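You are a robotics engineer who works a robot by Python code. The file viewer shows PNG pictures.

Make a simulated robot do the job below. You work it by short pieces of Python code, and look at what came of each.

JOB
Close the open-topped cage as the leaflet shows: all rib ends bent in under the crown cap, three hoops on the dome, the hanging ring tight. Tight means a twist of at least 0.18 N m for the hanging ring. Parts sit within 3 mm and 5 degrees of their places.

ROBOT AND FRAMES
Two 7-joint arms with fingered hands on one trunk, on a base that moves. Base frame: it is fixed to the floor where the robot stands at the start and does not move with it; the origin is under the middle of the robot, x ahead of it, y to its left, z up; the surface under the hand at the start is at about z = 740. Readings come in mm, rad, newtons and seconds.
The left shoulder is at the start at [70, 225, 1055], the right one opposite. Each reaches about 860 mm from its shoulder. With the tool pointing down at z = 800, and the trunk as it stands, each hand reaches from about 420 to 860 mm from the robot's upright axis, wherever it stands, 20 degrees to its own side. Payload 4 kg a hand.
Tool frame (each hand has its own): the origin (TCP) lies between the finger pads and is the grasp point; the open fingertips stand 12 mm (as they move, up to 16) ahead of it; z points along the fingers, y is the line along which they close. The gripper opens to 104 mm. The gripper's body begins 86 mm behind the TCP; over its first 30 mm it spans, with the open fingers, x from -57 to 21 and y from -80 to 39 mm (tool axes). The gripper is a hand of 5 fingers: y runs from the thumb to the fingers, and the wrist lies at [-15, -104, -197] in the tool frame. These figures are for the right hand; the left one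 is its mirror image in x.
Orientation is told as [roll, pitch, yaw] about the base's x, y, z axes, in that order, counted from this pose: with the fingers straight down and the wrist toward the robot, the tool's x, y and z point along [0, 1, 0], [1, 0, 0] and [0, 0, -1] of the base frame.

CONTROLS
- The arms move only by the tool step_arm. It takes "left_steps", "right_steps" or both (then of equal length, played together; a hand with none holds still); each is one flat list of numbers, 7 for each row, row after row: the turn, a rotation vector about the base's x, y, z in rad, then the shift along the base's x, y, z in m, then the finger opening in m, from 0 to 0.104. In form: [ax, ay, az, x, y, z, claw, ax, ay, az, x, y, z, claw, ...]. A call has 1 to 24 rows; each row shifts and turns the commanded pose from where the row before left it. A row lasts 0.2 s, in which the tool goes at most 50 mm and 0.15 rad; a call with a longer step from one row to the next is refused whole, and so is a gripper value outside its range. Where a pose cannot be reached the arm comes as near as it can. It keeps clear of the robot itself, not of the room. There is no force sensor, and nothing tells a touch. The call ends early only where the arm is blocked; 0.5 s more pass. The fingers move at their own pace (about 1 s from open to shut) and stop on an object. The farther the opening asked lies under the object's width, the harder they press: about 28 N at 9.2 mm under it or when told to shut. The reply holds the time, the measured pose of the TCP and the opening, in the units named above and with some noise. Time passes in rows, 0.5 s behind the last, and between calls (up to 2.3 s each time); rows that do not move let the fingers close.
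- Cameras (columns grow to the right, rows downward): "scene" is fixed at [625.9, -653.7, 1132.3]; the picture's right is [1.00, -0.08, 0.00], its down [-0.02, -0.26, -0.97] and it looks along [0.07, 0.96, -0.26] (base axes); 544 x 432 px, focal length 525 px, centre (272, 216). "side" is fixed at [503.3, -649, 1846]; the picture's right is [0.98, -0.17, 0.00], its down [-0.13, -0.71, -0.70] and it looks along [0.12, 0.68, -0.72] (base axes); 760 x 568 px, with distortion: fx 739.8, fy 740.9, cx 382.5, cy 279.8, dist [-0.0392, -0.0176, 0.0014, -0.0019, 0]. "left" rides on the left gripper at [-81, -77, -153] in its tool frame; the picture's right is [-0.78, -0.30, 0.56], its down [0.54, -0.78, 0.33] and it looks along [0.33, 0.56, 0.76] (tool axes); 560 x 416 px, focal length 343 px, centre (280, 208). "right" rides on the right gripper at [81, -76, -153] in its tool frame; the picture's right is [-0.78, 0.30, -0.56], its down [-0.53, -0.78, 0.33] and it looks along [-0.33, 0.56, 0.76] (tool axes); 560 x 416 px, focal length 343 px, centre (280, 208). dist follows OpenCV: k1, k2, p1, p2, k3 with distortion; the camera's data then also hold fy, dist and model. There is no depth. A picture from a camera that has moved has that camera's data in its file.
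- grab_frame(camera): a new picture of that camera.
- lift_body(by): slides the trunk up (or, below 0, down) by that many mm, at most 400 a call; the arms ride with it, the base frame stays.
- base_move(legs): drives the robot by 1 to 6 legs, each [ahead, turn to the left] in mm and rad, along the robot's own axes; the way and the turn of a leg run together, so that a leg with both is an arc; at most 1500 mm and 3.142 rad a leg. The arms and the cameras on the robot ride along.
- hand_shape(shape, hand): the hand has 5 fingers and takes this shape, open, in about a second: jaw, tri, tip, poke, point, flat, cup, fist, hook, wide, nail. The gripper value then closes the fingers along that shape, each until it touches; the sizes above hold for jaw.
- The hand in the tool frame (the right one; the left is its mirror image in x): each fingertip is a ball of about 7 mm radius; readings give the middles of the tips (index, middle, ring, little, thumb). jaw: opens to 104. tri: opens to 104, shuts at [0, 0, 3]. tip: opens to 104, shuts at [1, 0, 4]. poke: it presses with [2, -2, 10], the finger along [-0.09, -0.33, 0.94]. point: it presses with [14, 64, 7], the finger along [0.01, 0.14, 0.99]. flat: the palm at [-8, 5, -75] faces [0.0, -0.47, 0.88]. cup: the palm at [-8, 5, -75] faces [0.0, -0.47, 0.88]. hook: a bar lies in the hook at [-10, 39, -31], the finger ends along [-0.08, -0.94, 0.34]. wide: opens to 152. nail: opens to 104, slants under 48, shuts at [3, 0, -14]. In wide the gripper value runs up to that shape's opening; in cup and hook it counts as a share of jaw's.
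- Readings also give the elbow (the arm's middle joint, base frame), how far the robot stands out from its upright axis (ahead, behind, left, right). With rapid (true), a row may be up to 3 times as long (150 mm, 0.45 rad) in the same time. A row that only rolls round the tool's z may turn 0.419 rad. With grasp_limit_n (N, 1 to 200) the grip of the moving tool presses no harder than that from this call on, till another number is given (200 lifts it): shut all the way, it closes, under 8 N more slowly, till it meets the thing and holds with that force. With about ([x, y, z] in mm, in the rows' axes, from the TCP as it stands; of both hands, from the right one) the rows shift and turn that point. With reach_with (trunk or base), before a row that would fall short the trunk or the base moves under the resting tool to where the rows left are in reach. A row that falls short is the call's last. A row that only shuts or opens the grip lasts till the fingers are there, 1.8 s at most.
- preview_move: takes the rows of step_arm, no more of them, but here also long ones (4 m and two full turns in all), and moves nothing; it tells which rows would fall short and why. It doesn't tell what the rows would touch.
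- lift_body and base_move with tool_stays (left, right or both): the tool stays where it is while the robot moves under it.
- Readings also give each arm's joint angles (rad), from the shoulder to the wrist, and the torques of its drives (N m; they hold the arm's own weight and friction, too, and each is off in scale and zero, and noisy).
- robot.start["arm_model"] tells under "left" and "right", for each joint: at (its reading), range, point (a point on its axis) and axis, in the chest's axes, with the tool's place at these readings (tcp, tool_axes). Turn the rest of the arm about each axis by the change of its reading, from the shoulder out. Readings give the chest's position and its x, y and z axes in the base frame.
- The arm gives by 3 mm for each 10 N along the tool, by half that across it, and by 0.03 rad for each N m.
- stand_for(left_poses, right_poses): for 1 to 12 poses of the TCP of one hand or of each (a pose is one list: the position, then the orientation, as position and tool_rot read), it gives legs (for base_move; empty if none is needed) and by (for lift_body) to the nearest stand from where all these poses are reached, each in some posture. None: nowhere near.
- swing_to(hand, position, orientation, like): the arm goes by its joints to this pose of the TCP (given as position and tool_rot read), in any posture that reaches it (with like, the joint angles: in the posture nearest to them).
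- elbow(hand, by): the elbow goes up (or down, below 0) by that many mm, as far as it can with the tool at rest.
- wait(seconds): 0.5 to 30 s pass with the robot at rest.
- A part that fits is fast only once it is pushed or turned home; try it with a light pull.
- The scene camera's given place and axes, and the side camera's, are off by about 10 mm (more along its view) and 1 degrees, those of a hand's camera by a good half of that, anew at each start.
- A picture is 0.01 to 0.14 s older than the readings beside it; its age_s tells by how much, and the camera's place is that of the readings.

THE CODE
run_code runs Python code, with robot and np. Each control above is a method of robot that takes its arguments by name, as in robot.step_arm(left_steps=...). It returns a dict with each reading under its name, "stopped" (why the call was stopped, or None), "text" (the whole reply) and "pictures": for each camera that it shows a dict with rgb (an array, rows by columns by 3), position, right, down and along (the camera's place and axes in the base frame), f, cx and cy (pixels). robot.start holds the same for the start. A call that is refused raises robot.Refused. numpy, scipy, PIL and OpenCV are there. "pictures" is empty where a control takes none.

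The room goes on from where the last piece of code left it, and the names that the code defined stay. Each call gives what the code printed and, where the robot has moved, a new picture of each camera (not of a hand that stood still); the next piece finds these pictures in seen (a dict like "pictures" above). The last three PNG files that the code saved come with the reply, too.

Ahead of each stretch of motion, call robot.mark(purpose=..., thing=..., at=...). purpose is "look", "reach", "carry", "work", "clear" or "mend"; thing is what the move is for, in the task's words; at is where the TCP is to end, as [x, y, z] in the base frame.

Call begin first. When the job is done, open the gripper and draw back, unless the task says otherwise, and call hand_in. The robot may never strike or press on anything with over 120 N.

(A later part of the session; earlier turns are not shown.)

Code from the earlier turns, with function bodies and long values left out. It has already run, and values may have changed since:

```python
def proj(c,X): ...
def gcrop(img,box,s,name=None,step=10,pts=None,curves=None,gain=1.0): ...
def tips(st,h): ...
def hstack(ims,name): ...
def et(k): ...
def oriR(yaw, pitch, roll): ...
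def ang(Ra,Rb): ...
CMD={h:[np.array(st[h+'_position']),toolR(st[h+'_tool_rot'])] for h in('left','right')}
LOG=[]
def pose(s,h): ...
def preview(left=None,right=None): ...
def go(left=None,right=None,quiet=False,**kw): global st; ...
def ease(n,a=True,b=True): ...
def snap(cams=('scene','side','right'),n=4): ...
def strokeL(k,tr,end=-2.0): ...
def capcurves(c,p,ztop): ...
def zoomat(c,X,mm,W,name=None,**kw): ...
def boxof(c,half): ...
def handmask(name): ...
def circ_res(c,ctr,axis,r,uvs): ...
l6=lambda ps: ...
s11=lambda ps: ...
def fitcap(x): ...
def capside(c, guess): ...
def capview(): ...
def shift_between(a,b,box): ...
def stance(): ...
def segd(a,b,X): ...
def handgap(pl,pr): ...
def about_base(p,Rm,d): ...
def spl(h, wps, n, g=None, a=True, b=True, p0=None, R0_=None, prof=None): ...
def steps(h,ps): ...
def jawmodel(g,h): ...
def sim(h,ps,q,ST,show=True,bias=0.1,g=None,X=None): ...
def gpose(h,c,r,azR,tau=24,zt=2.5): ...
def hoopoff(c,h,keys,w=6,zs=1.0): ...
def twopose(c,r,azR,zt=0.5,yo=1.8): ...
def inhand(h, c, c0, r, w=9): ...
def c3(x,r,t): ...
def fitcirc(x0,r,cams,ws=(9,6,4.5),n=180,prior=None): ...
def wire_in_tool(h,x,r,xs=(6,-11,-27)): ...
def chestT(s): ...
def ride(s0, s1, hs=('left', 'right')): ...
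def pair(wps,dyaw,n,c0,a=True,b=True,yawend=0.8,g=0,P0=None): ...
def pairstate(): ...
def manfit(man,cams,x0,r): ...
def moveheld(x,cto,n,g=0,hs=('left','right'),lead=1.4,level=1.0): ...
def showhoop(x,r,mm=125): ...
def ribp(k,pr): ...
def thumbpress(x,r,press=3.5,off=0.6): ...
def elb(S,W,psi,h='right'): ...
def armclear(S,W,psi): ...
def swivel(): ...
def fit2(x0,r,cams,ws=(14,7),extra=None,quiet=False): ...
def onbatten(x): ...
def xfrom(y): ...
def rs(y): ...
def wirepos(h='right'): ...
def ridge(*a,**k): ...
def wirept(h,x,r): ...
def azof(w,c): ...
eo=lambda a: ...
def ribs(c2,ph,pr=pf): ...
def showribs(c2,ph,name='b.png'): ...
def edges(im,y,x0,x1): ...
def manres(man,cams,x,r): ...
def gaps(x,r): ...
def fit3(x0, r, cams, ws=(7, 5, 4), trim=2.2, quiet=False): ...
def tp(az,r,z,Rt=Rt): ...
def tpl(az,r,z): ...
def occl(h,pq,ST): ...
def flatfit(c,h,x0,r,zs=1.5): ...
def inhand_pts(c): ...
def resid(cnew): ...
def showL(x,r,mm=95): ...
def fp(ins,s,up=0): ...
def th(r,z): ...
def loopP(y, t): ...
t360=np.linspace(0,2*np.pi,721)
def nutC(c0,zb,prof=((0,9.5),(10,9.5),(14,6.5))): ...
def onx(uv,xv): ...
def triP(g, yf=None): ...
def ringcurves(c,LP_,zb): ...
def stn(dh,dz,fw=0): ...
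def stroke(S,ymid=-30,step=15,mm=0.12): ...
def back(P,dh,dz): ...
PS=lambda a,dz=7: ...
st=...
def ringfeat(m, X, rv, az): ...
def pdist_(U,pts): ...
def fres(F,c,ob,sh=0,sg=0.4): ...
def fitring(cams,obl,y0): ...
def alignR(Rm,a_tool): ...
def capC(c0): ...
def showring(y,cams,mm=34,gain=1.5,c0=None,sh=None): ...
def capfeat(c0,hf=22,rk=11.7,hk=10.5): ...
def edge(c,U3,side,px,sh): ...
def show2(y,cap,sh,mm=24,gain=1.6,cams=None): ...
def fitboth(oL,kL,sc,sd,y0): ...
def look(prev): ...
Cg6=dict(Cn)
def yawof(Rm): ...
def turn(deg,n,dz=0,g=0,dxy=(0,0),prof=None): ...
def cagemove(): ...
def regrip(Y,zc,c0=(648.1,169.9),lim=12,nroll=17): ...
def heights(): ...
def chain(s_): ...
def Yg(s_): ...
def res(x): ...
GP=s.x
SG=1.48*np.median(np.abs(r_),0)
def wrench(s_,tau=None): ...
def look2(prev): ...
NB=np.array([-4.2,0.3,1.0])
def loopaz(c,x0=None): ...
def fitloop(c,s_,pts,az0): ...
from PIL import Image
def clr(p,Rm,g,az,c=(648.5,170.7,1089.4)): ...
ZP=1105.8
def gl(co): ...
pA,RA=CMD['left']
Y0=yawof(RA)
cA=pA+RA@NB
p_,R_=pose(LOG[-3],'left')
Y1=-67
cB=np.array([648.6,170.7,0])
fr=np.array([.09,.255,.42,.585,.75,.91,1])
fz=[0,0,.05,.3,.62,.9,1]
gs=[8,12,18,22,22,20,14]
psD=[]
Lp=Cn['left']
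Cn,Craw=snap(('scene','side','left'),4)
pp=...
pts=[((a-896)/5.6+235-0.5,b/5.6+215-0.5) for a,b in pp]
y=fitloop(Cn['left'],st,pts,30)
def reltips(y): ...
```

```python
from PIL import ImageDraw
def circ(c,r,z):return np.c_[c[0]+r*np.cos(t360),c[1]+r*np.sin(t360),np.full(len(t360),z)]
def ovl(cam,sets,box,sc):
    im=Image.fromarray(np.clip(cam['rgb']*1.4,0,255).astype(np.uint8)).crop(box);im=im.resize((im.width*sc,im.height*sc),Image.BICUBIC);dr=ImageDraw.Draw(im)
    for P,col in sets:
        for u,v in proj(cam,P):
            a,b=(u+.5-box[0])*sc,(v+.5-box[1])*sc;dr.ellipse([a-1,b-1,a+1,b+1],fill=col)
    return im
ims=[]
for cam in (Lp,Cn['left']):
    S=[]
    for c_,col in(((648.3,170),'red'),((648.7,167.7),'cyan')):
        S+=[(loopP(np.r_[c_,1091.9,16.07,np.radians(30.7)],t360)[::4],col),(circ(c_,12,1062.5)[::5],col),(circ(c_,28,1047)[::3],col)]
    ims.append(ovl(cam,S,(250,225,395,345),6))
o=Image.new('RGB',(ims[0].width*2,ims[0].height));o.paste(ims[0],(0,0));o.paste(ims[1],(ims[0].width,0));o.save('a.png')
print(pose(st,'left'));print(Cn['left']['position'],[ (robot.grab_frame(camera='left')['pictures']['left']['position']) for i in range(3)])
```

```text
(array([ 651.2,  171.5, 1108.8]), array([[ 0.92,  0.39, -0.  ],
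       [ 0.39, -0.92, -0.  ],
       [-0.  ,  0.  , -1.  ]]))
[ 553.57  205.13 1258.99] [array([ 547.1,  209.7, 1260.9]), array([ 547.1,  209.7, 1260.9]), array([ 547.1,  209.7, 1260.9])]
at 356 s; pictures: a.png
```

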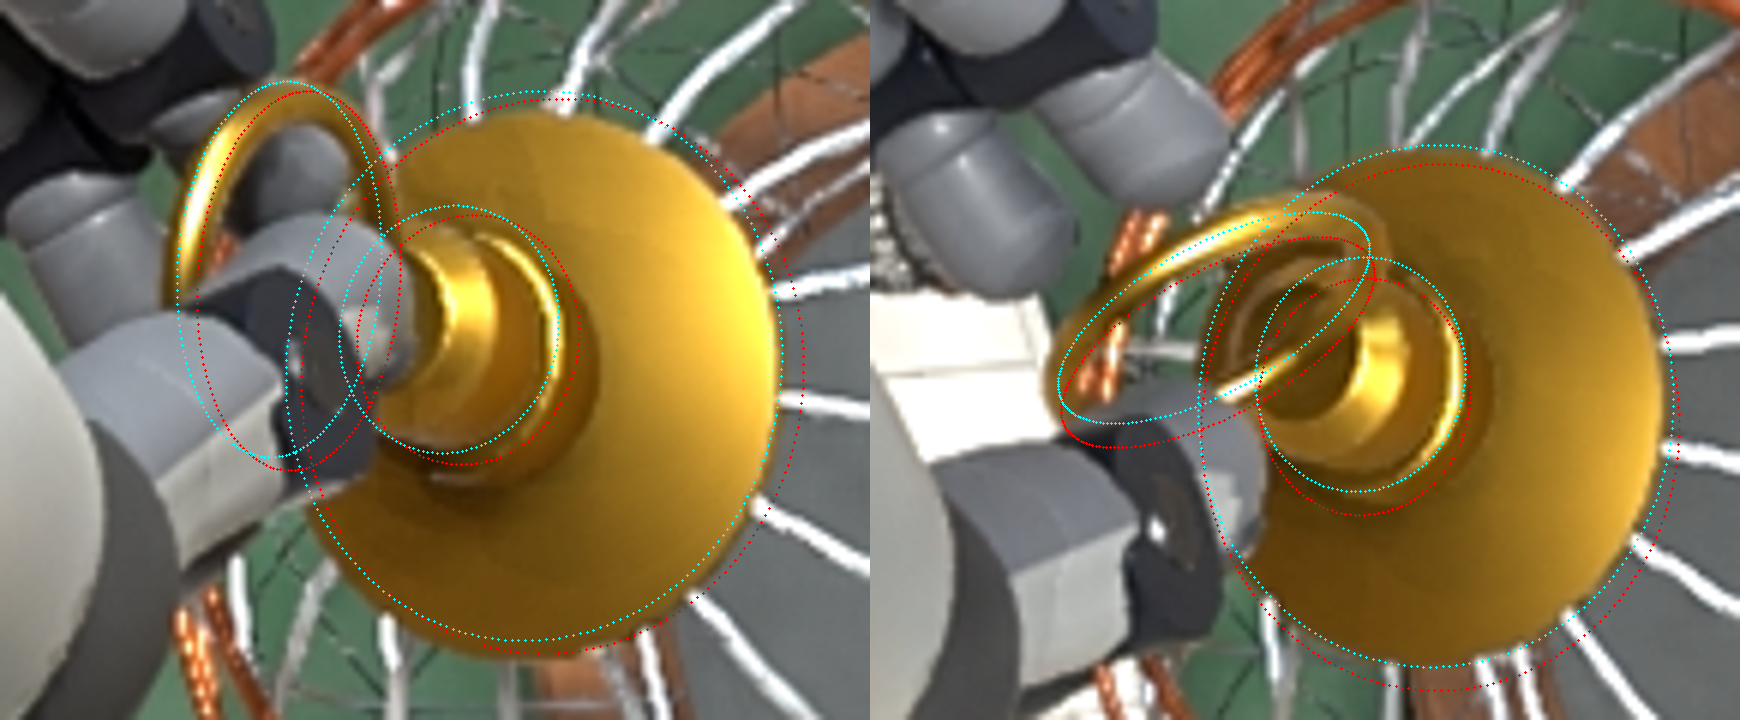

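```python
pA,RA=CMD['left'];p1=pA+[1.1,-1.1,0]
robot.mark(purpose='work',thing='hanging ring',at=(p1+[0,-2,2.5]).round(1).tolist())
old=[pA.copy(),RA.copy()]
CMD['left']=[p1,RA];tw=turn(30,5,g=0);CMD['left']=old
ps=[(p1,RA,8),(p1,RA,0)]+tw
Lp=Cn['left']
go(left=ps,grasp_limit_n=200)
Cn,Craw=snap(('scene','side','left'),4)
look2(Lp)
print(wrench(st)[0],cagemove(),st['left_fingertips'])
```

```text
left t 358.5 pos [ 654.2  168.8 1107.1] err [ 0.29 -0.59  1.3 ] rot err [-0.54  0.3   0.17] grip 0.1 
   q [1.578, 0.719, -1.817, 1.571, 2.122, -0.883, -0.97] tau [17.8, -2.79, 8.82, 1.23, 1.08, 0.58, -0.07]
[-1.4  -2.73  1.43  0.04  0.   -0.25] [array([-0.  ,  0.09], dtype=float32), array([-0.02,  0.01], dtype=float32), array([-0.02,  0.01], dtype=float32)] [[-6.8, 8.3, 3.9], [7.7, -1.1, -0.2], [24.9, -5.7, -64.0], [37.0, -5.9, -68.4], [-4.9, -7.4, 2.4]]
at 358 s; pictures: scene, left, side, a.png, b.png
```

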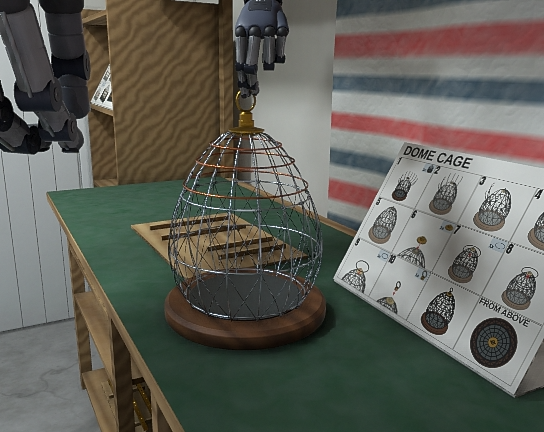

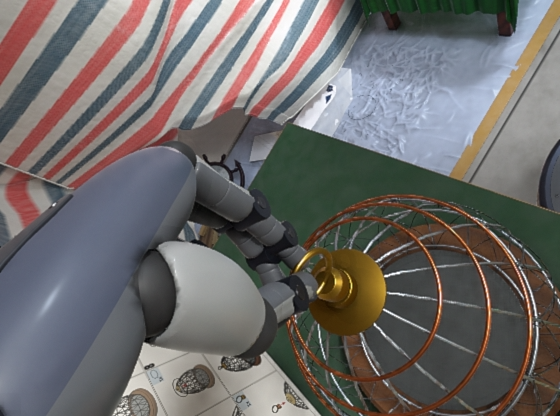

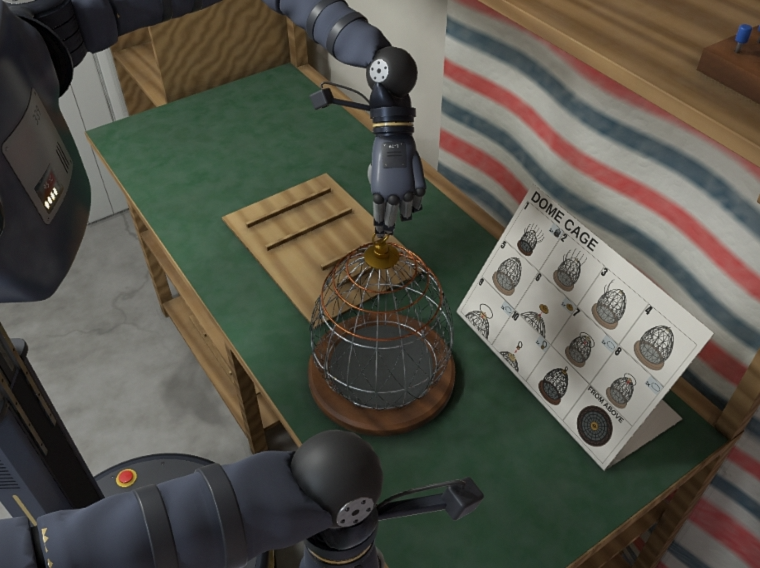

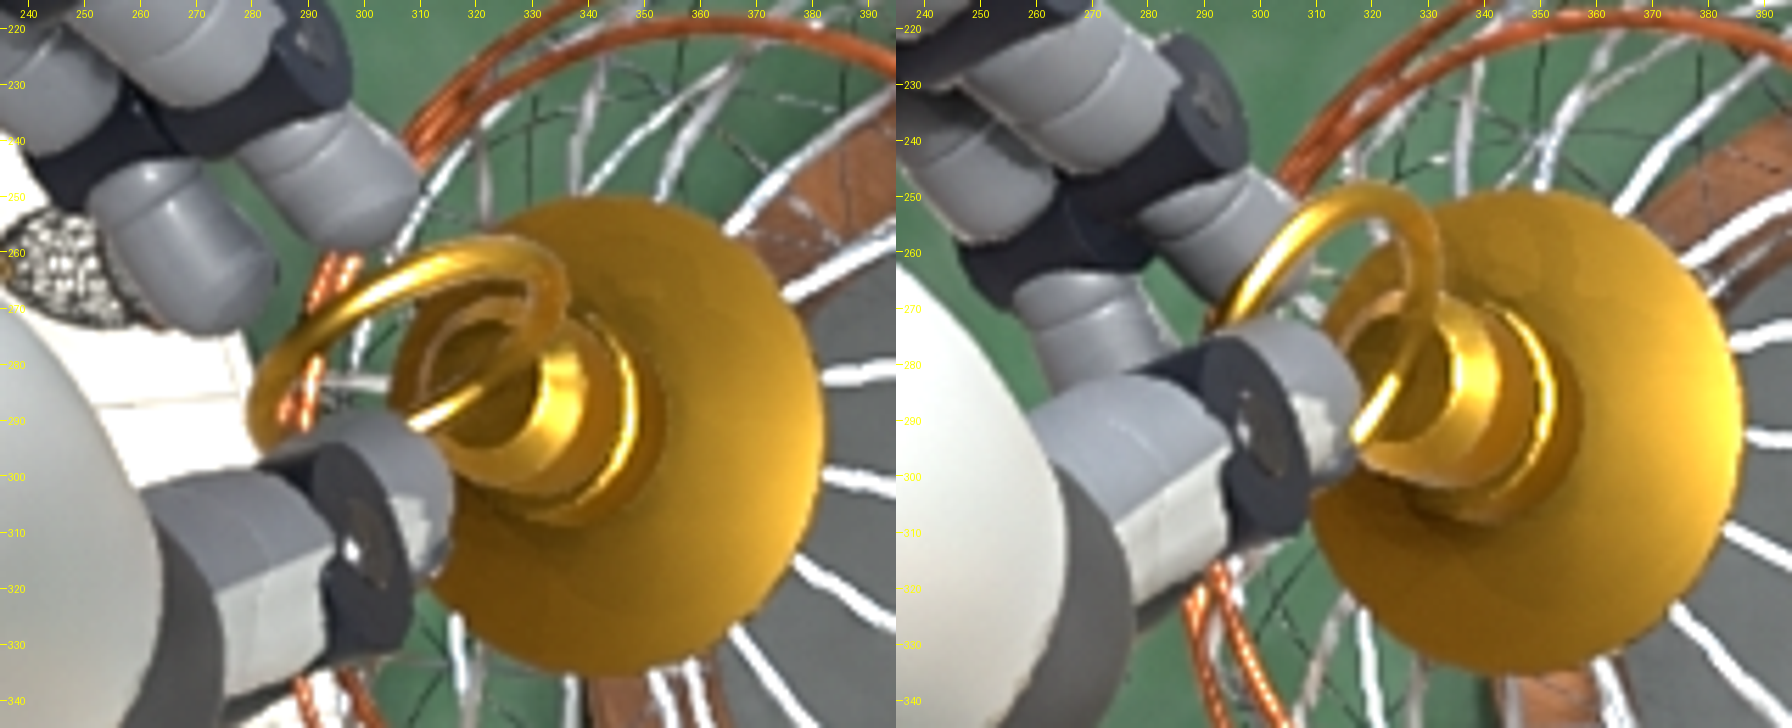

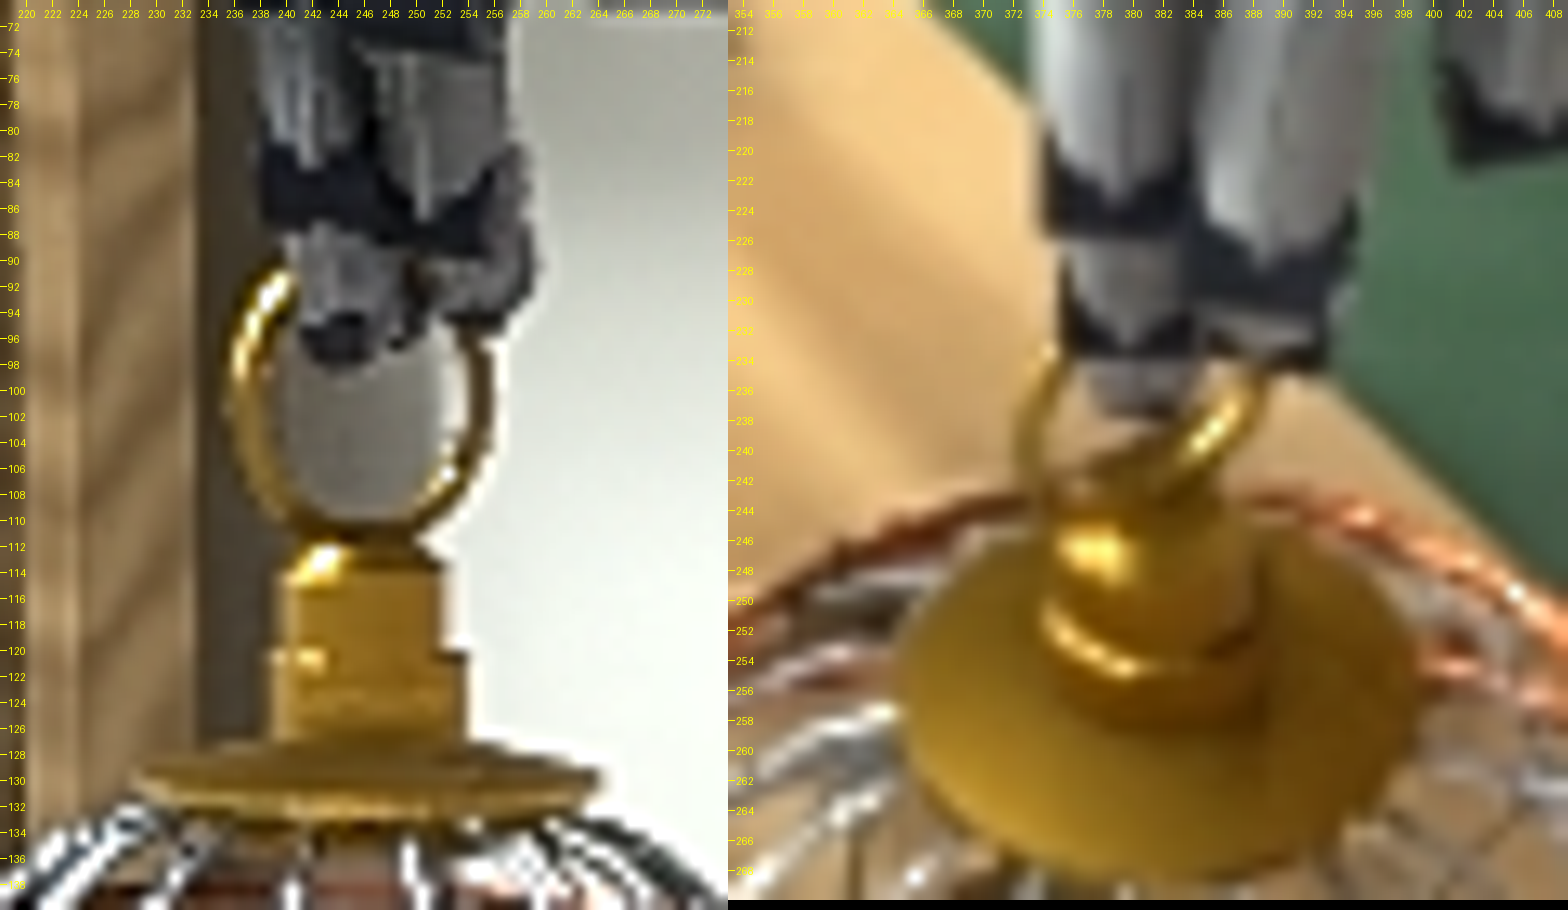

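```python
pp=[(1238,310),(1262,270),(1300,228),(1335,203),(1370,198),(1405,215),(1423,260),(1422,310),(1405,365),(1380,408),(1360,435)]
pts=[((a-896)/5.6+235-0.5,b/5.6+215-0.5) for a,b in pp]
y=fitloop(Cn['left'],st,pts,27);reltips(y)
print(wrench(st))
p_,R_=pose(st,'left');w=wrench(st)[0]
print('about the stud',w[5]+np.cross((p_[:2]-y[:2])/1000,w[:2]))
print(SG); print(st['text'])
```

```text
az 30.4 psi 52.8 centre [648.2 169. ] in tool [-5.9  0.3 14.9]
idx [-5.4 -5.7 11.1] radial 12.3
mid [11.9 -7.  15. ] radial 19.1
th [ 5.6  5.6 12.4] radial 13.6
(array([-1.4 , -2.73,  1.43,  0.04,  0.  , -0.25]), array([0.55, 0.74, 0.77, 0.08, 0.08, 0.07]))
about the stud -0.26265421545423945
[0.59 0.52 0.26 0.35 0.09 0.14 0.04]
time: 358.5
left_position: [654.2, 168.8, 1107.1]
left_tool_rot: [-0.004, -0.01, -1.69]
left_grip_width: 0.1
left_shape: tri
left_fingertips: [[-6.8, 8.3, 3.9], [7.7, -1.1, -0.2], [24.9, -5.7, -64.0], [37.0, -5.9, -68.4], [-4.9, -7.4, 2.4]]
left_joint angles: [1.578, 0.719, -1.817, 1.571, 2.122, -0.883, -0.97]
left_joint torques: [17.8, -2.79, 8.82, 1.23, 1.08, 0.58, -0.07]
left_elbow: [496.3, 511.0, 1374.5]
right_position: [534.4, -350.8, 1110.4]
right_tool_rot: [-0.004, 0.533, -1.716]
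right_grip_width: 13.6
right_shape: jaw
right_fingertips: [[5.5, 14.3, 4.3], [-11.2, 13.3, 3.7], [-26.9, 14.6, 0.1], [-41.7, 15.6, -12.6], [0.2, -14.6, 3.3]]
right_joint angles: [1.775, 1.299, -1.96, 1.731, -1.648, 1.422, -1.115]
right_joint torques: [8.82, -1.39, 9.05, -0.6, -0.06, -0.04, 0.18]
right_elbow: [219.7, -430.2, 1395.1]
left joints allow a turn about the tool's z of: [2.269, -0.524]
trunk travel left (down, up): [-876.0, 64.0]
robot x, y, heading: [114.6, 126.8, -0.125]
stands out: [601.0, 270.0, 504.0, 605.0]
chest position: [115.5, 127.6, 1380.8]
chest axes: [[0.9922, -0.1247, -0.0007], [0.1247, 0.9922, -0.0006], [0.0008, 0.0005, 1.0]]
at 358 s; pictures: none, as the robot has not moved
```

```python
P,Ax,Rs,tcp=chain(st);X=np.r_[y[:2]/1000,tcp[2]-0.004]
print(np.c_[np.cross(Ax,X-P),Ax].round(3))
r=lambda s_:((np.array(s_['left_joint torques'])-GP[35:42])/(1+GP[28:35])-Yg(s_)@GP[:28])
for s_ in LOG[-22:]:
    print(s_['time'],round(yawof(pose(s_,'left')[1])),s_['left_grip_width'],r(s_).round(2),wrench(s_)[0].round(2))
print(GP[28:42].round(3), len(GP))
```

```text
[[ 0.28 -0.03  0.45 -0.12 -0.99  0.  ]
 [ 0.17  0.43  0.   -0.01  0.    1.  ]
 [ 0.15 -0.23  0.39 -0.83 -0.56 -0.01]
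 [-0.39 -0.18  0.01 -0.13  0.2  -0.97]
 [-0.14 -0.12  0.08 -0.54  0.8   0.24]
 [ 0.17 -0.14  0.05 -0.64 -0.58  0.5 ]
 [-0.04 -0.01  0.01  0.07  0.6   0.79]]
282.5 62 13.0 [ 0.16 -1.12  1.33  0.59  0.2   0.25 -0.02] [-1.61 -2.36  2.37 -0.01  0.02  0.02]
287.3 -71 11.8 [ 0.7  -0.27  0.79  0.68  0.1   0.05  0.07] [-1.1   0.01  2.31  0.02 -0.01  0.01]
291.9 155 11.6 [ 0.78 -1.06  0.71  0.14  0.33 -0.26 -0.06] [-0.89 -0.92  2.55  0.02  0.   -0.07]
300.1 83 13.9 [ 1.24 -0.82  0.95 -0.32 -0.26  0.27  0.02] [ 1.12 -1.95  1.68  0.    0.01 -0.02]
305.2 -57 12.0 [-0.1  -1.21  0.7   1.5   0.16  0.66  0.1 ] [-1.27 -3.12 -0.03 -0.01 -0.02 -0.04]
307.6 -112 12.1 [ 1.51  0.02  0.49  1.22  0.27 -0.27  0.14] [-1.71  0.66  2.73  0.04 -0.04  0.05]
309.6 -157 12.1 [ 0.39 -0.84  0.68  0.43  0.25 -0.63  0.03] [-1.55  0.59  2.82  0.05 -0.01 -0.12]
311.6 155 13.0 [ 1.11 -0.15  0.16  0.23 -0.09 -0.73  0.01] [-0.78  1.46  3.2   0.05 -0.03 -0.14]
319.2 61 14.3 [ 0.82 -0.23  0.41 -0.68 -0.27 -0.17  0.02] [ 0.9   0.1   1.51  0.02  0.02 -0.01]
322.0 -9 14.0 [ 1.72 -0.45  1.93  0.26 -0.52  0.91  0.08] [ 1.03 -3.41  2.18 -0.04  0.02 -0.14]
325.0 -89 14.1 [-1.51 -1.07 -0.3   1.77  0.37 -0.46  0.05] [-3.08 -1.05 -0.4   0.02 -0.01 -0.1 ]
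327.4 -149 13.7 [ 0.43 -1.76  0.53  1.03  0.46 -0.15  0.04] [-1.77 -1.49  1.26  0.07 -0.02 -0.04]
329.8 155 12.7 [-0.51 -0.74  0.18  0.35  0.14 -0.   -0.04] [-0.74 -0.63 -0.21  0.03 -0.01 -0.04]
336.7 -14 16.2 [ 0.94 -0.31  0.68 -0.09 -0.13  0.12  0.03] [ 0.21 -0.42  1.42  0.    0.01  0.  ]
339.6 -84 15.4 [-0.28 -1.43  0.75  0.22  0.16  0.44 -0.01] [ 0.71 -3.   -0.54  0.01  0.01 -0.04]
342.1 -149 14.5 [ 0.06 -1.95  0.27  0.89  0.36  0.3  -0.07] [-0.73 -2.73 -0.66  0.05 -0.02 -0.05]
344.5 155 11.9 [-0.46  0.41 -0.55 -0.44 -0.49 -0.75  0.04] [-0.15  2.99  0.74  0.05 -0.01 -0.15]
350.1 -54 12.7 [ 0.03 -0.17 -0.29 -0.16 -0.06 -0.01  0.01] [ 0.65 -0.43 -1.07  0.   -0.    0.03]
352.4 -102 14.0 [-0.17 -0.1  -0.89  0.7  -0.22 -0.4  -0.03] [-1.03  0.95 -1.15  0.04 -0.03 -0.08]
353.9 -117 9.7 [ 0.67 -0.49 -0.44  1.2   0.   -0.98  0.05] [-2.88  2.36  1.56  0.09 -0.03 -0.16]
356.4 -67 13.0 [-0.14 -0.32 -0.27 -0.14 -0.07 -0.03 -0.03] [ 0.48 -0.34 -1.01  0.01  0.   -0.02]
358.5 -97 0.1 [ 0.07 -2.3   1.15  1.22  0.49 -0.02 -0.09] [-1.4  -2.73  1.43  0.04  0.   -0.25]
[-0.   -0.   -0.05  0.21 -0.    0.02  0.    0.87 -0.47  0.15 -0.2   0.01  0.09  0.02] 42
at 358 s; pictures: none, as the robot has not moved
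```

```python
pA,RA=CMD['left'];Ya=yawof(RA)
cS=np.array([648.9,170.5,0])
def keyp(Y,xa,z,g):
    Rq=oriR(Y,0,0);p=cS-Rq@np.array([xa,0,0]);p[2]=z;return (p,Rq,g)
ps=[(pA,RA,20),keyp(Ya,-4.5,1104,20),keyp(Ya,-4.5,1097.5,20),keyp(Ya-2,-4.5,1092.5,16)]
for f in ease(6,a=False):
    Y=Ya-2-33*f;dl=-59.5-Y
    ps.append(keyp(Y,-4.5-3.8*np.clip((dl-46)/26.5,0,1),1092.5,16))
for q in ps:print(round(yawof(q[1]),1),q[0],q[2],np.array(clr(q[0],q[1],q[2],30.5,c=(648.9,170.5,1089.9))))
print(max(ang(ps[i][1],ps[i+1][1]) for i in range(len(ps)-1)))
```

```text
-97.0 [ 653.91  169.39 1105.8 ] 20 [ 3.3 14.3  1.5]
-97.0 [ 653.37  169.95 1104.  ] 20 [ 2.4 14.   1.9]
-97.0 [ 653.37  169.95 1097.5 ] 20 [ 2.4 16.2  1.7]
-99.0 [ 653.34  169.8  1092.5 ] 16 [ 0.7 16.5 -0. ]
-106.6 [ 653.37  169.17 1092.5 ] 16 [-1.2 15.7 -2.2]
-113.8 [ 654.11  168.2  1092.5 ] 16 [-2.2 15.2 -5.1]
-120.3 [ 654.62  167.16 1092.5 ] 16 [-3.1 14.6 -7.5]
-125.6 [ 654.9  166.2 1092.5] 16 [-3.8 14.1 -8.3]
-129.6 [ 655.03  165.44 1092.5 ] 16 [-4.3 13.6 -7.1]
-132.0 [ 655.07  164.95 1092.5 ] 16 [-4.6 13.3 -6.2]
7.628719941868221
at 358 s; pictures: none, as the robot has not moved
```

```python
print(preview(left=ps))
robot.mark(purpose='work',thing='hanging ring',at=(ps[-1][0]+[0,0,2.3]).round(1).tolist())
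Lp=Cn['left']
go(left=ps)
Cn,Craw=snap(('scene','side','left'),4)
look2(Lp)
print(wrench(st)[0],cagemove(),st['left_fingertips'])
```

```text
every row is in reach
left t 361.8 pos [ 654.2  164.6 1094.9] err [-0.87 -0.35  2.4 ] rot err [-0.14  0.36  0.28] grip 17.7 
   q [1.491, 0.515, -1.73, 1.244, 2.236, -1.326, -1.595] tau [18.68, -2.0, 6.97, 1.12, 0.93, 0.15, -0.12]
[-0.52 -2.21 -1.48  0.05 -0.02 -0.17] [array([-0.43,  0.15], dtype=float32), array([-0.53,  0.33], dtype=float32), array([-0.34,  0.51], dtype=float32)] [[-6.7, 17.3, 3.8], [8.7, 10.1, 2.1], [25.2, -6.4, -60.6], [36.0, -7.0, -65.8], [-8.0, -17.3, 2.6]]
at 362 s; pictures: scene, left, side, a.png, b.png
```

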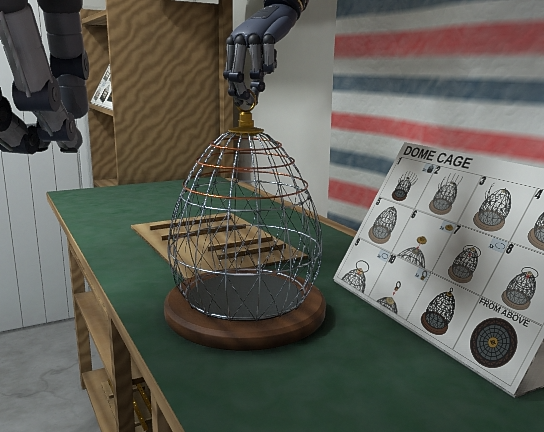

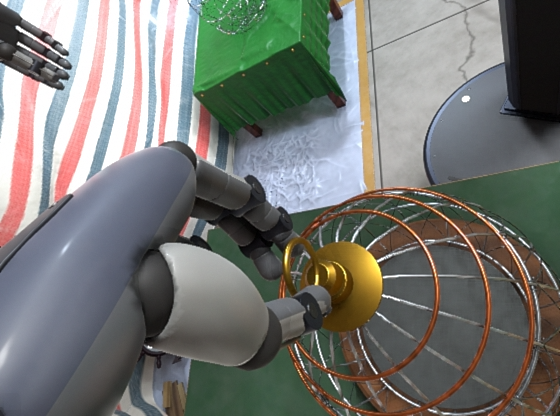

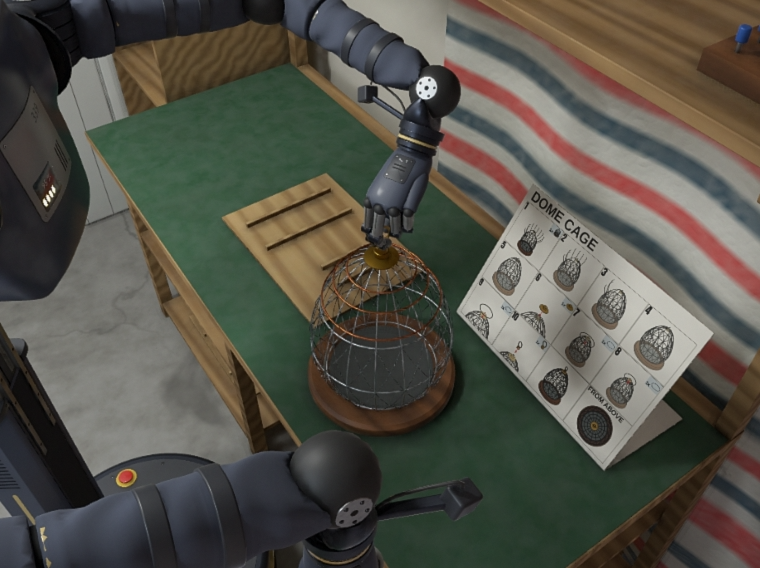

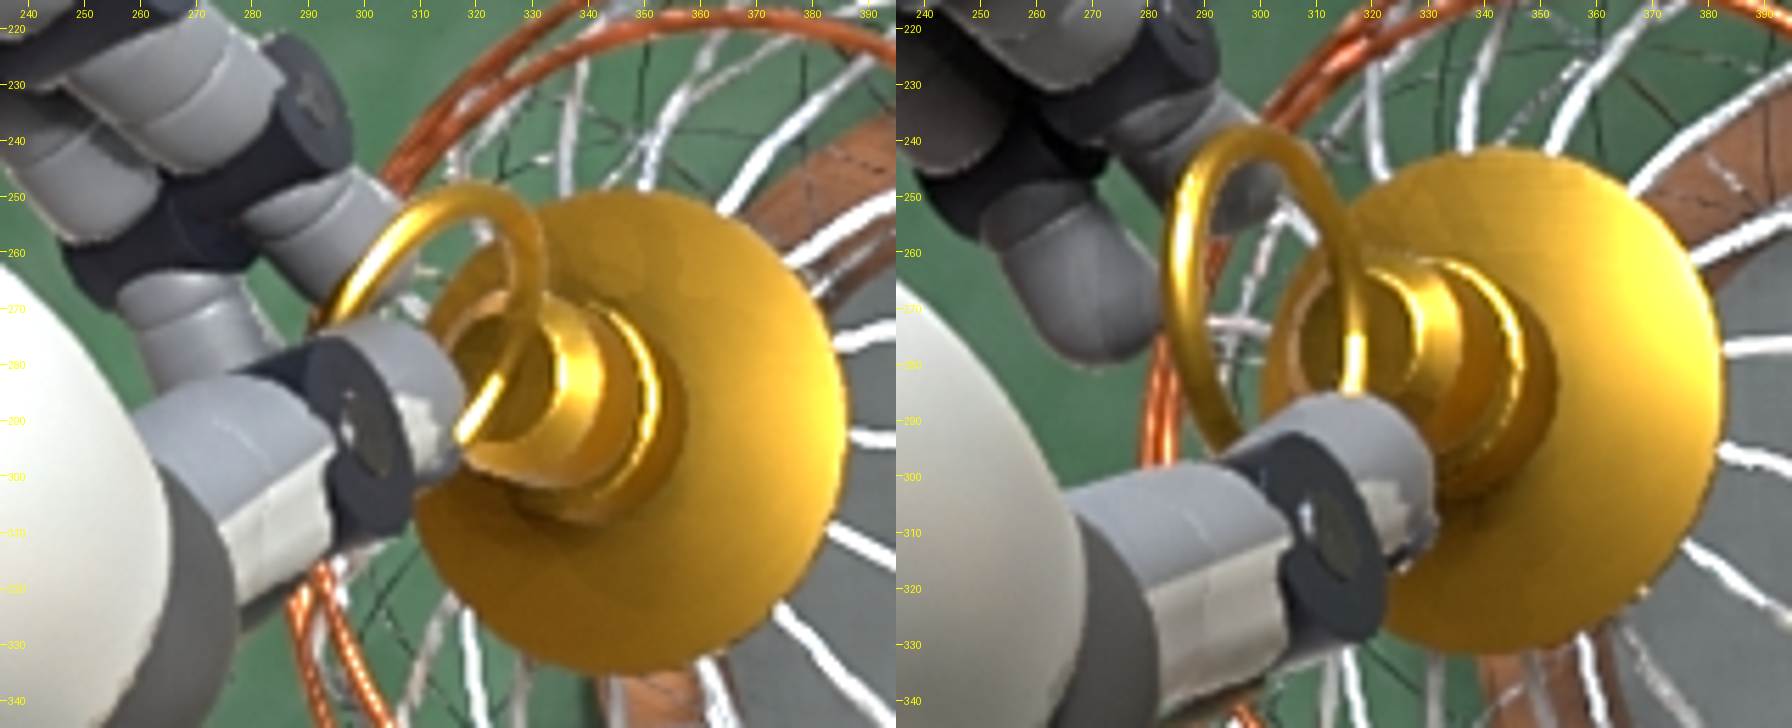

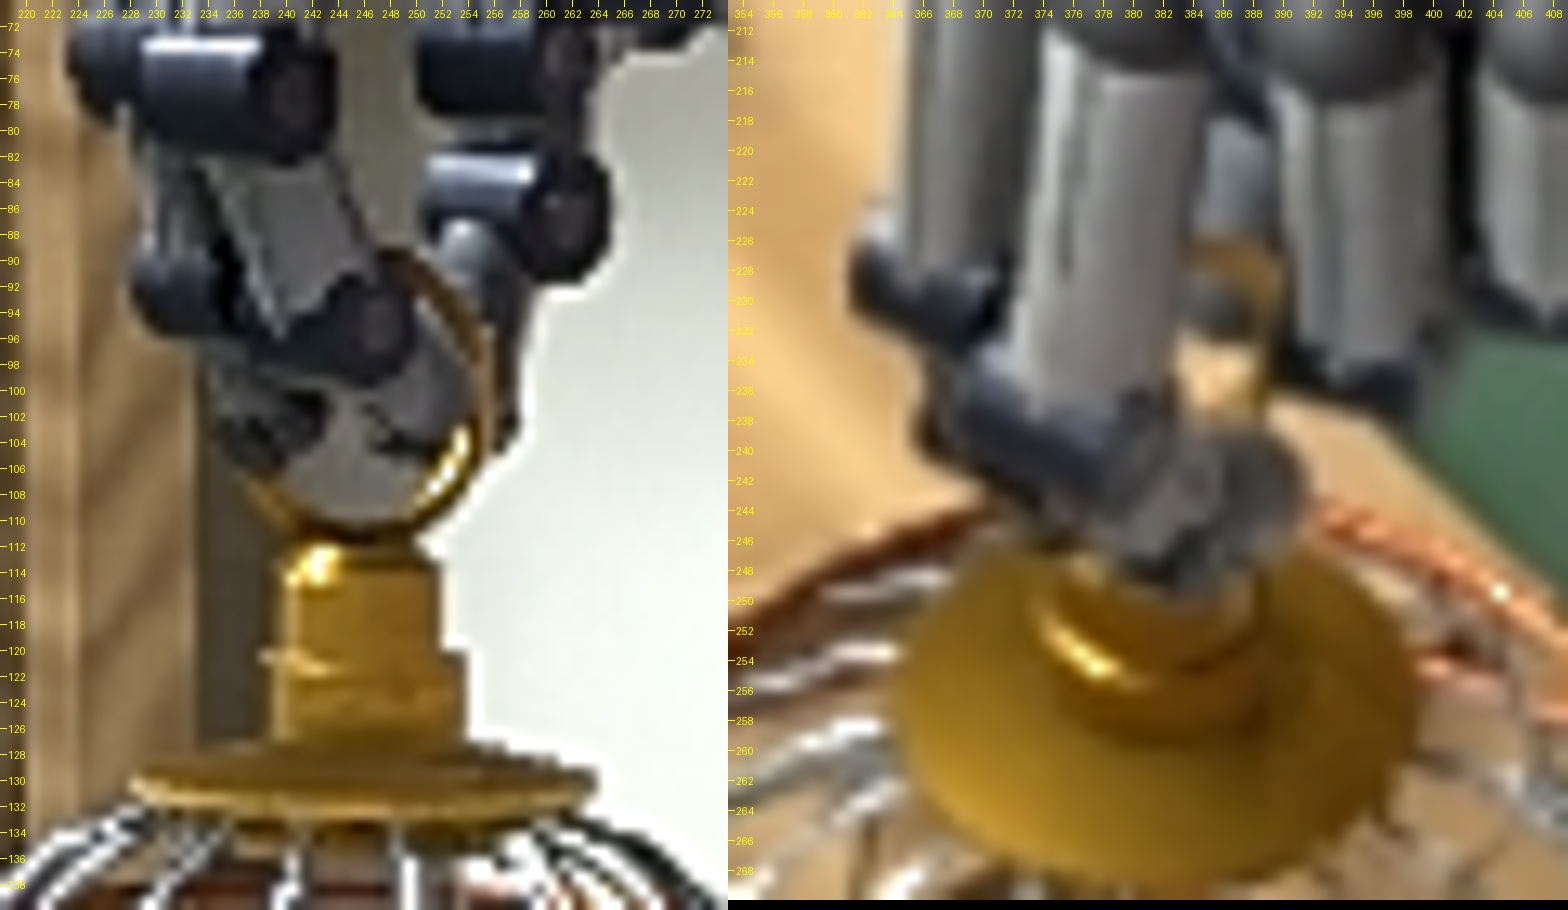

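```python
pp=[(1232,440),(1205,390),(1188,320),(1184,240),(1198,175),(1228,142),(1262,142),(1300,175),(1332,230),(1352,295),(1355,360)]
pts=[((a-896)/5.6+235-0.5,b/5.6+215-0.5) for a,b in pp]
y=fitloop(Cn['left'],st,pts,22);reltips(y)
print(wrench(st),r(st).round(2))
hstack([gcrop(c_['side']['rgb'],(300,235,465,440),5,None,step=10,gain=1.5) for c_ in(Cg6,Cn)],'a.png')
hstack([gcrop(c_['scene']['rgb'],(160,120,335,355),4.8,None,step=10,gain=1.5) for c_ in(Cg6,Cn)],'b.png')
d_=np.stack([Cg6['scene']['rgb'].mean(2),Cn['scene']['rgb'].mean(2),Cn['scene']['rgb'].mean(2)],2)
gcrop(d_,(160,120,335,355),6,'c.png',step=10,gain=1.6)
```

```text
az 28.9 psi 19.4 centre [647.9 166.6] in tool [-6.   2.7  3.6]
idx [-14.   -4.2  -0.1] radial 14.0
mid [ -2.1 -16.3   1.5] radial 2.6
th [18.2  8.5  0.9] radial 18.2
(array([-0.52, -2.21, -1.48,  0.05, -0.02, -0.17]), array([0.55, 0.61, 0.71, 0.08, 0.08, 0.07])) [-0.54 -1.7   0.04  1.02  0.08  0.14 -0.14]
at 362 s; pictures: a.png, b.png, c.png
```

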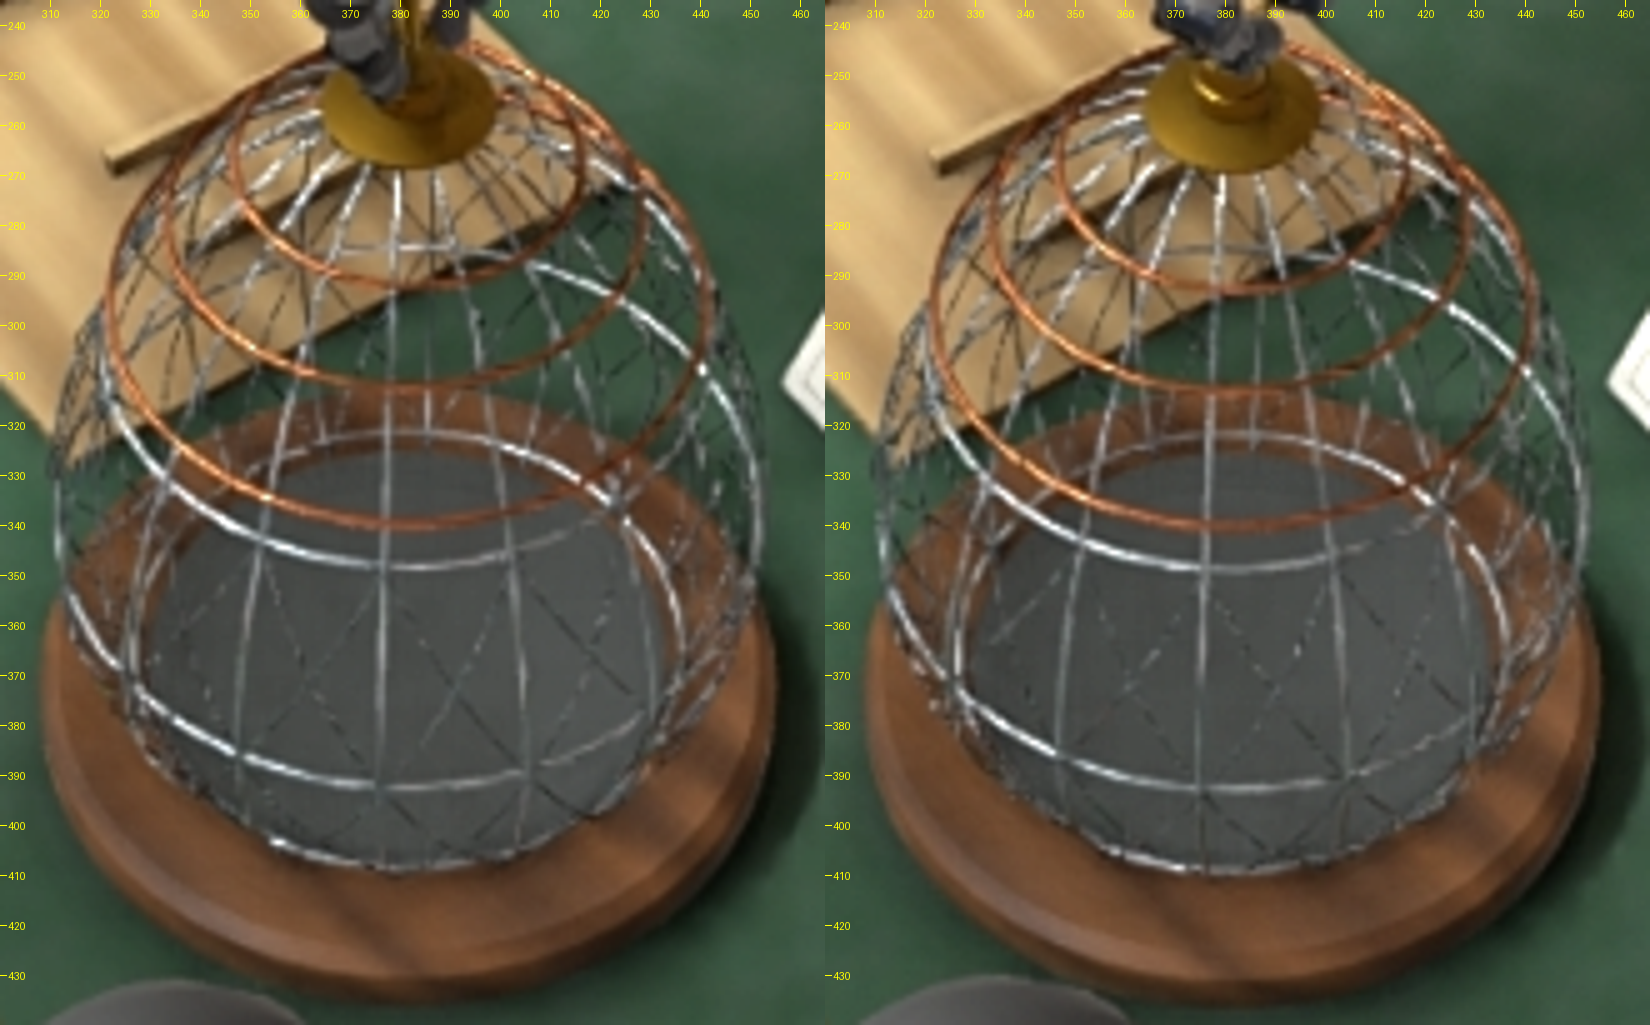

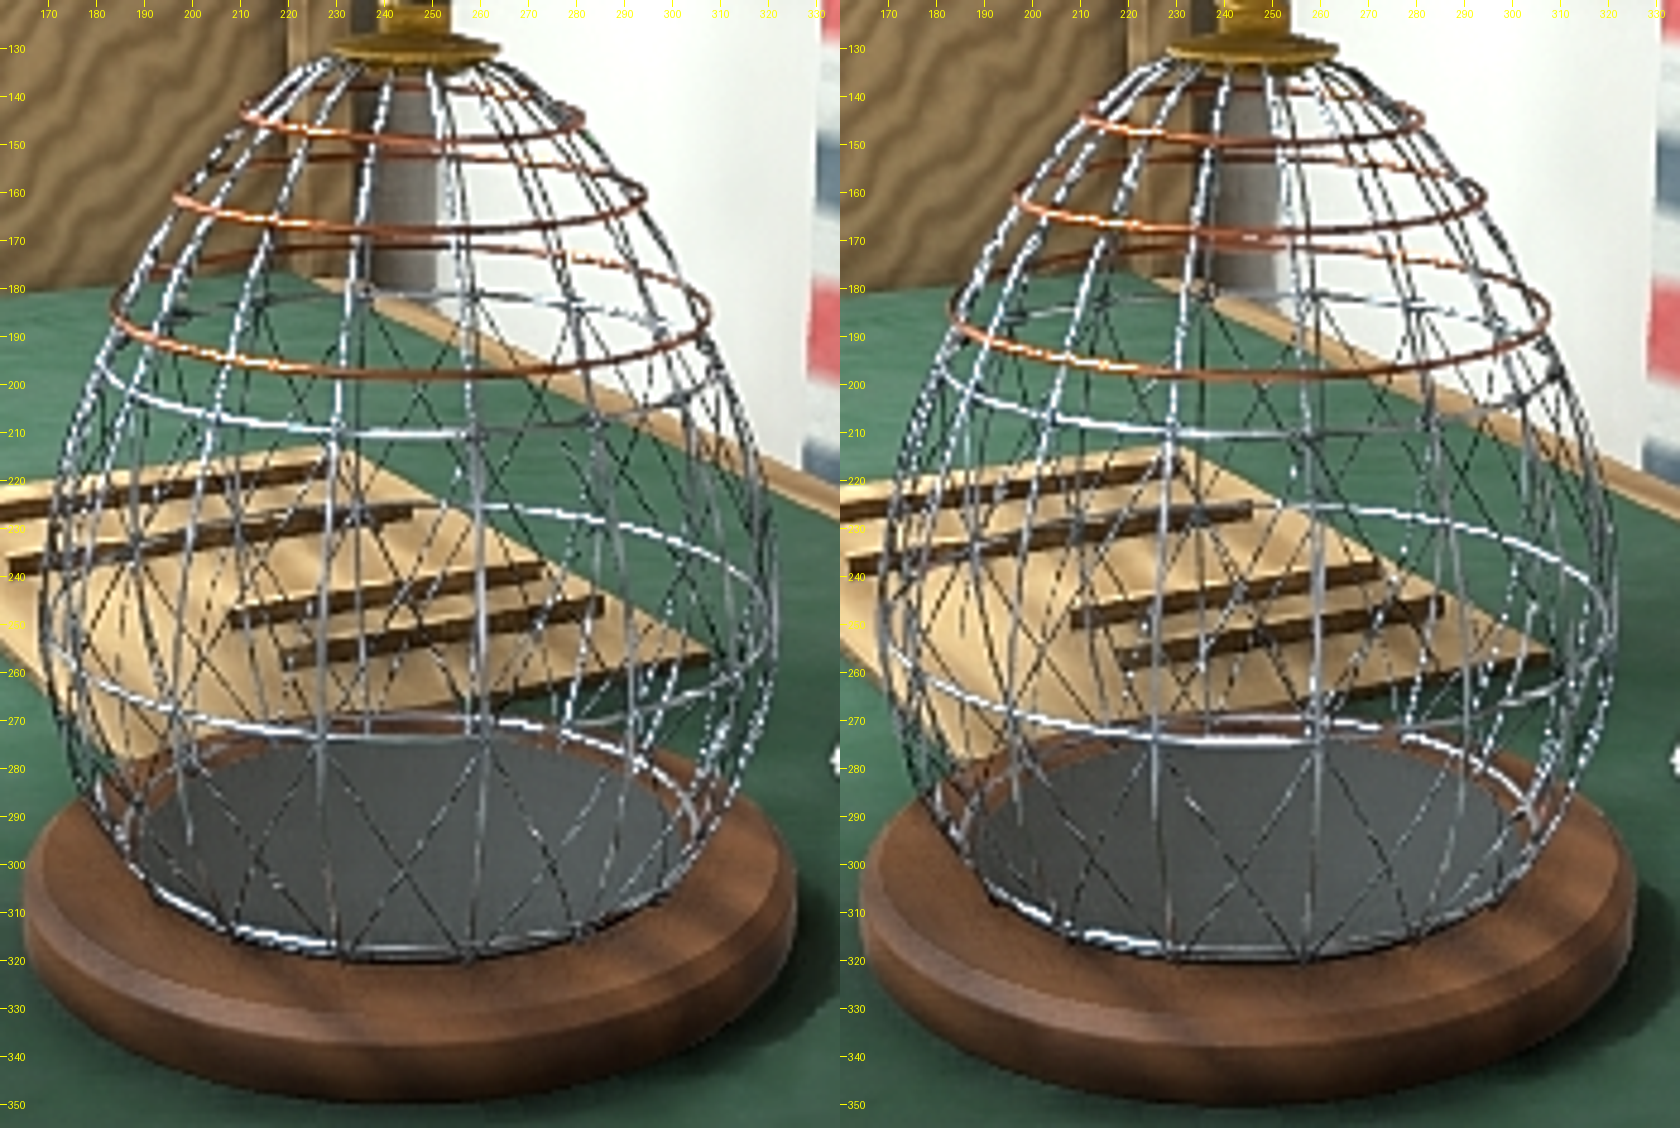

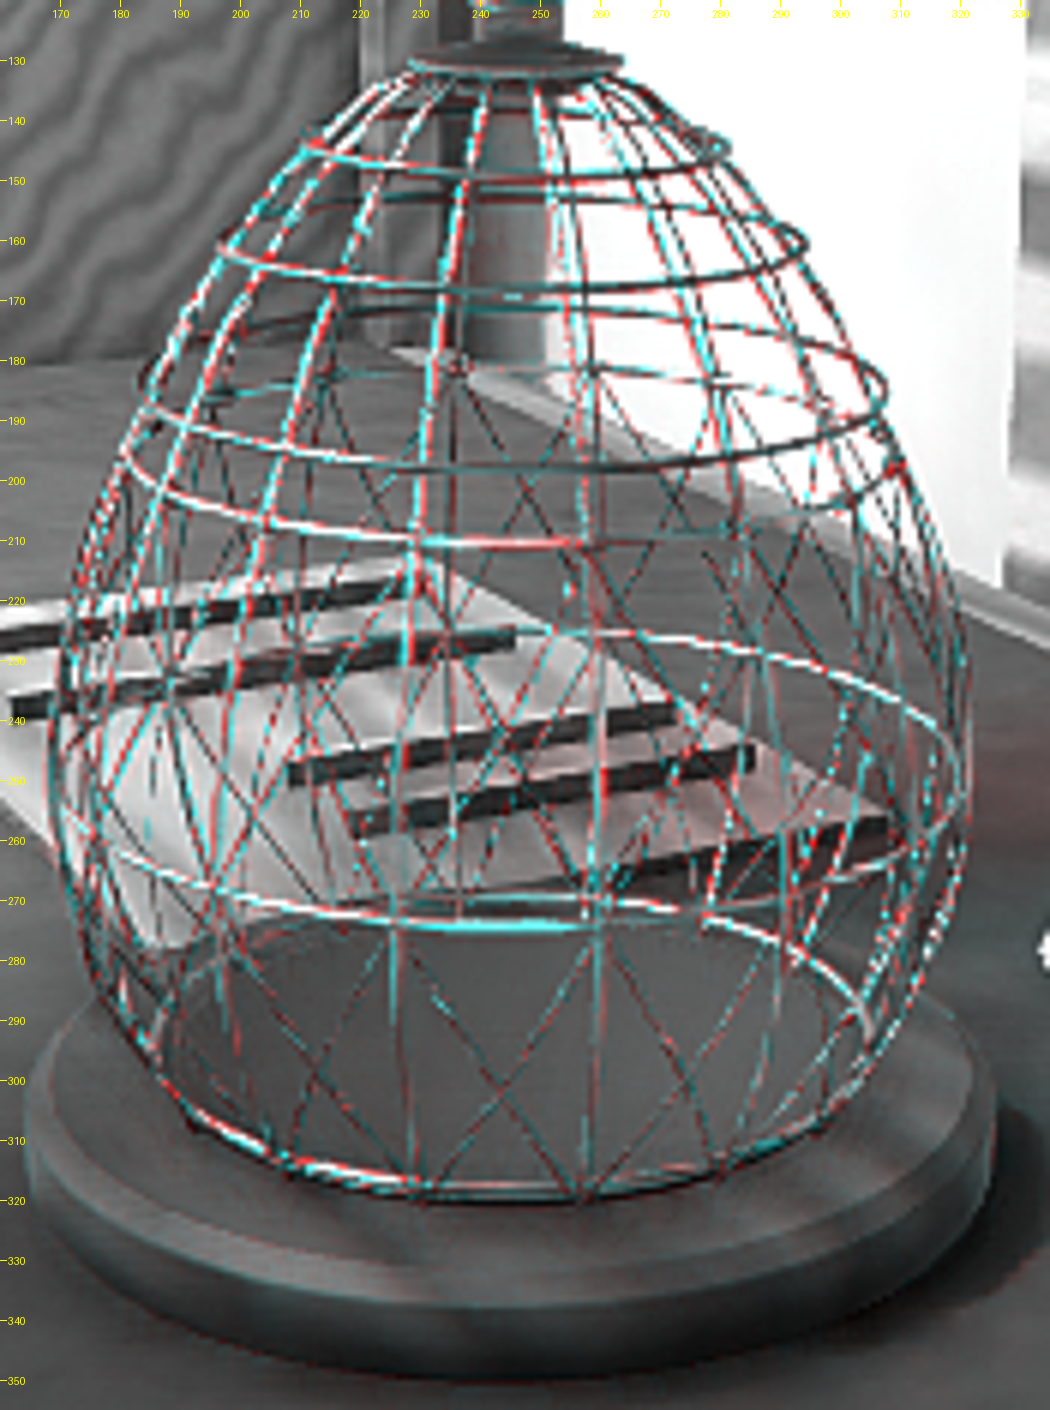

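```python
NB=np.array([-6.5,2.0,1.0])
pA,RA=CMD['left'];sh=(RA@np.array([1.2,-0.9,0]))[:2]
ps=turn(12,3,g=16,dxy=sh)
print(preview(left=ps))
robot.mark(purpose='work',thing='hanging ring',at=(ps[-1][0]+[0,0,2.3]).round(1).tolist())
Lp=Cn['left'];Cprev=Cn
go(left=ps)
Cn,Craw=snap(('scene','side','left'),4)
look2(Lp)
print(wrench(st)[0],r(st).round(2),cagemove(),st['left_fingertips'])
d_=np.stack([Cg6['scene']['rgb'].mean(2),Cn['scene']['rgb'].mean(2),Cn['scene']['rgb'].mean(2)],2)
gcrop(d_,(160,120,335,355),5,'c.png',step=10,gain=1.6)
```

```text
every row is in reach
left t 362.9 pos [ 654.4  163.4 1096.1] err [-1.43 -0.19  3.6 ] rot err [0.03 0.45 0.19] grip 15.8 
   q [1.48, 0.436, -1.712, 1.14, 2.222, -1.478, -1.772] tau [19.61, -1.54, 6.41, 0.89, 0.72, -0.01, -0.17]
[ 0.17 -1.36 -1.42  0.06 -0.03 -0.22] [-0.02 -1.2  -0.13  0.85 -0.14  0.16 -0.19] [array([-0.42,  0.16], dtype=float32), array([-0.52,  0.3 ], dtype=float32), array([-0.35,  0.52], dtype=float32)] [[-6.7, 17.3, 3.8], [8.3, 10.0, 2.5], [24.2, -6.6, -63.9], [36.9, -5.7, -68.8], [-10.9, -16.7, 2.8]]
at 363 s; pictures: scene, left, side, a.png, b.png, c.png
```

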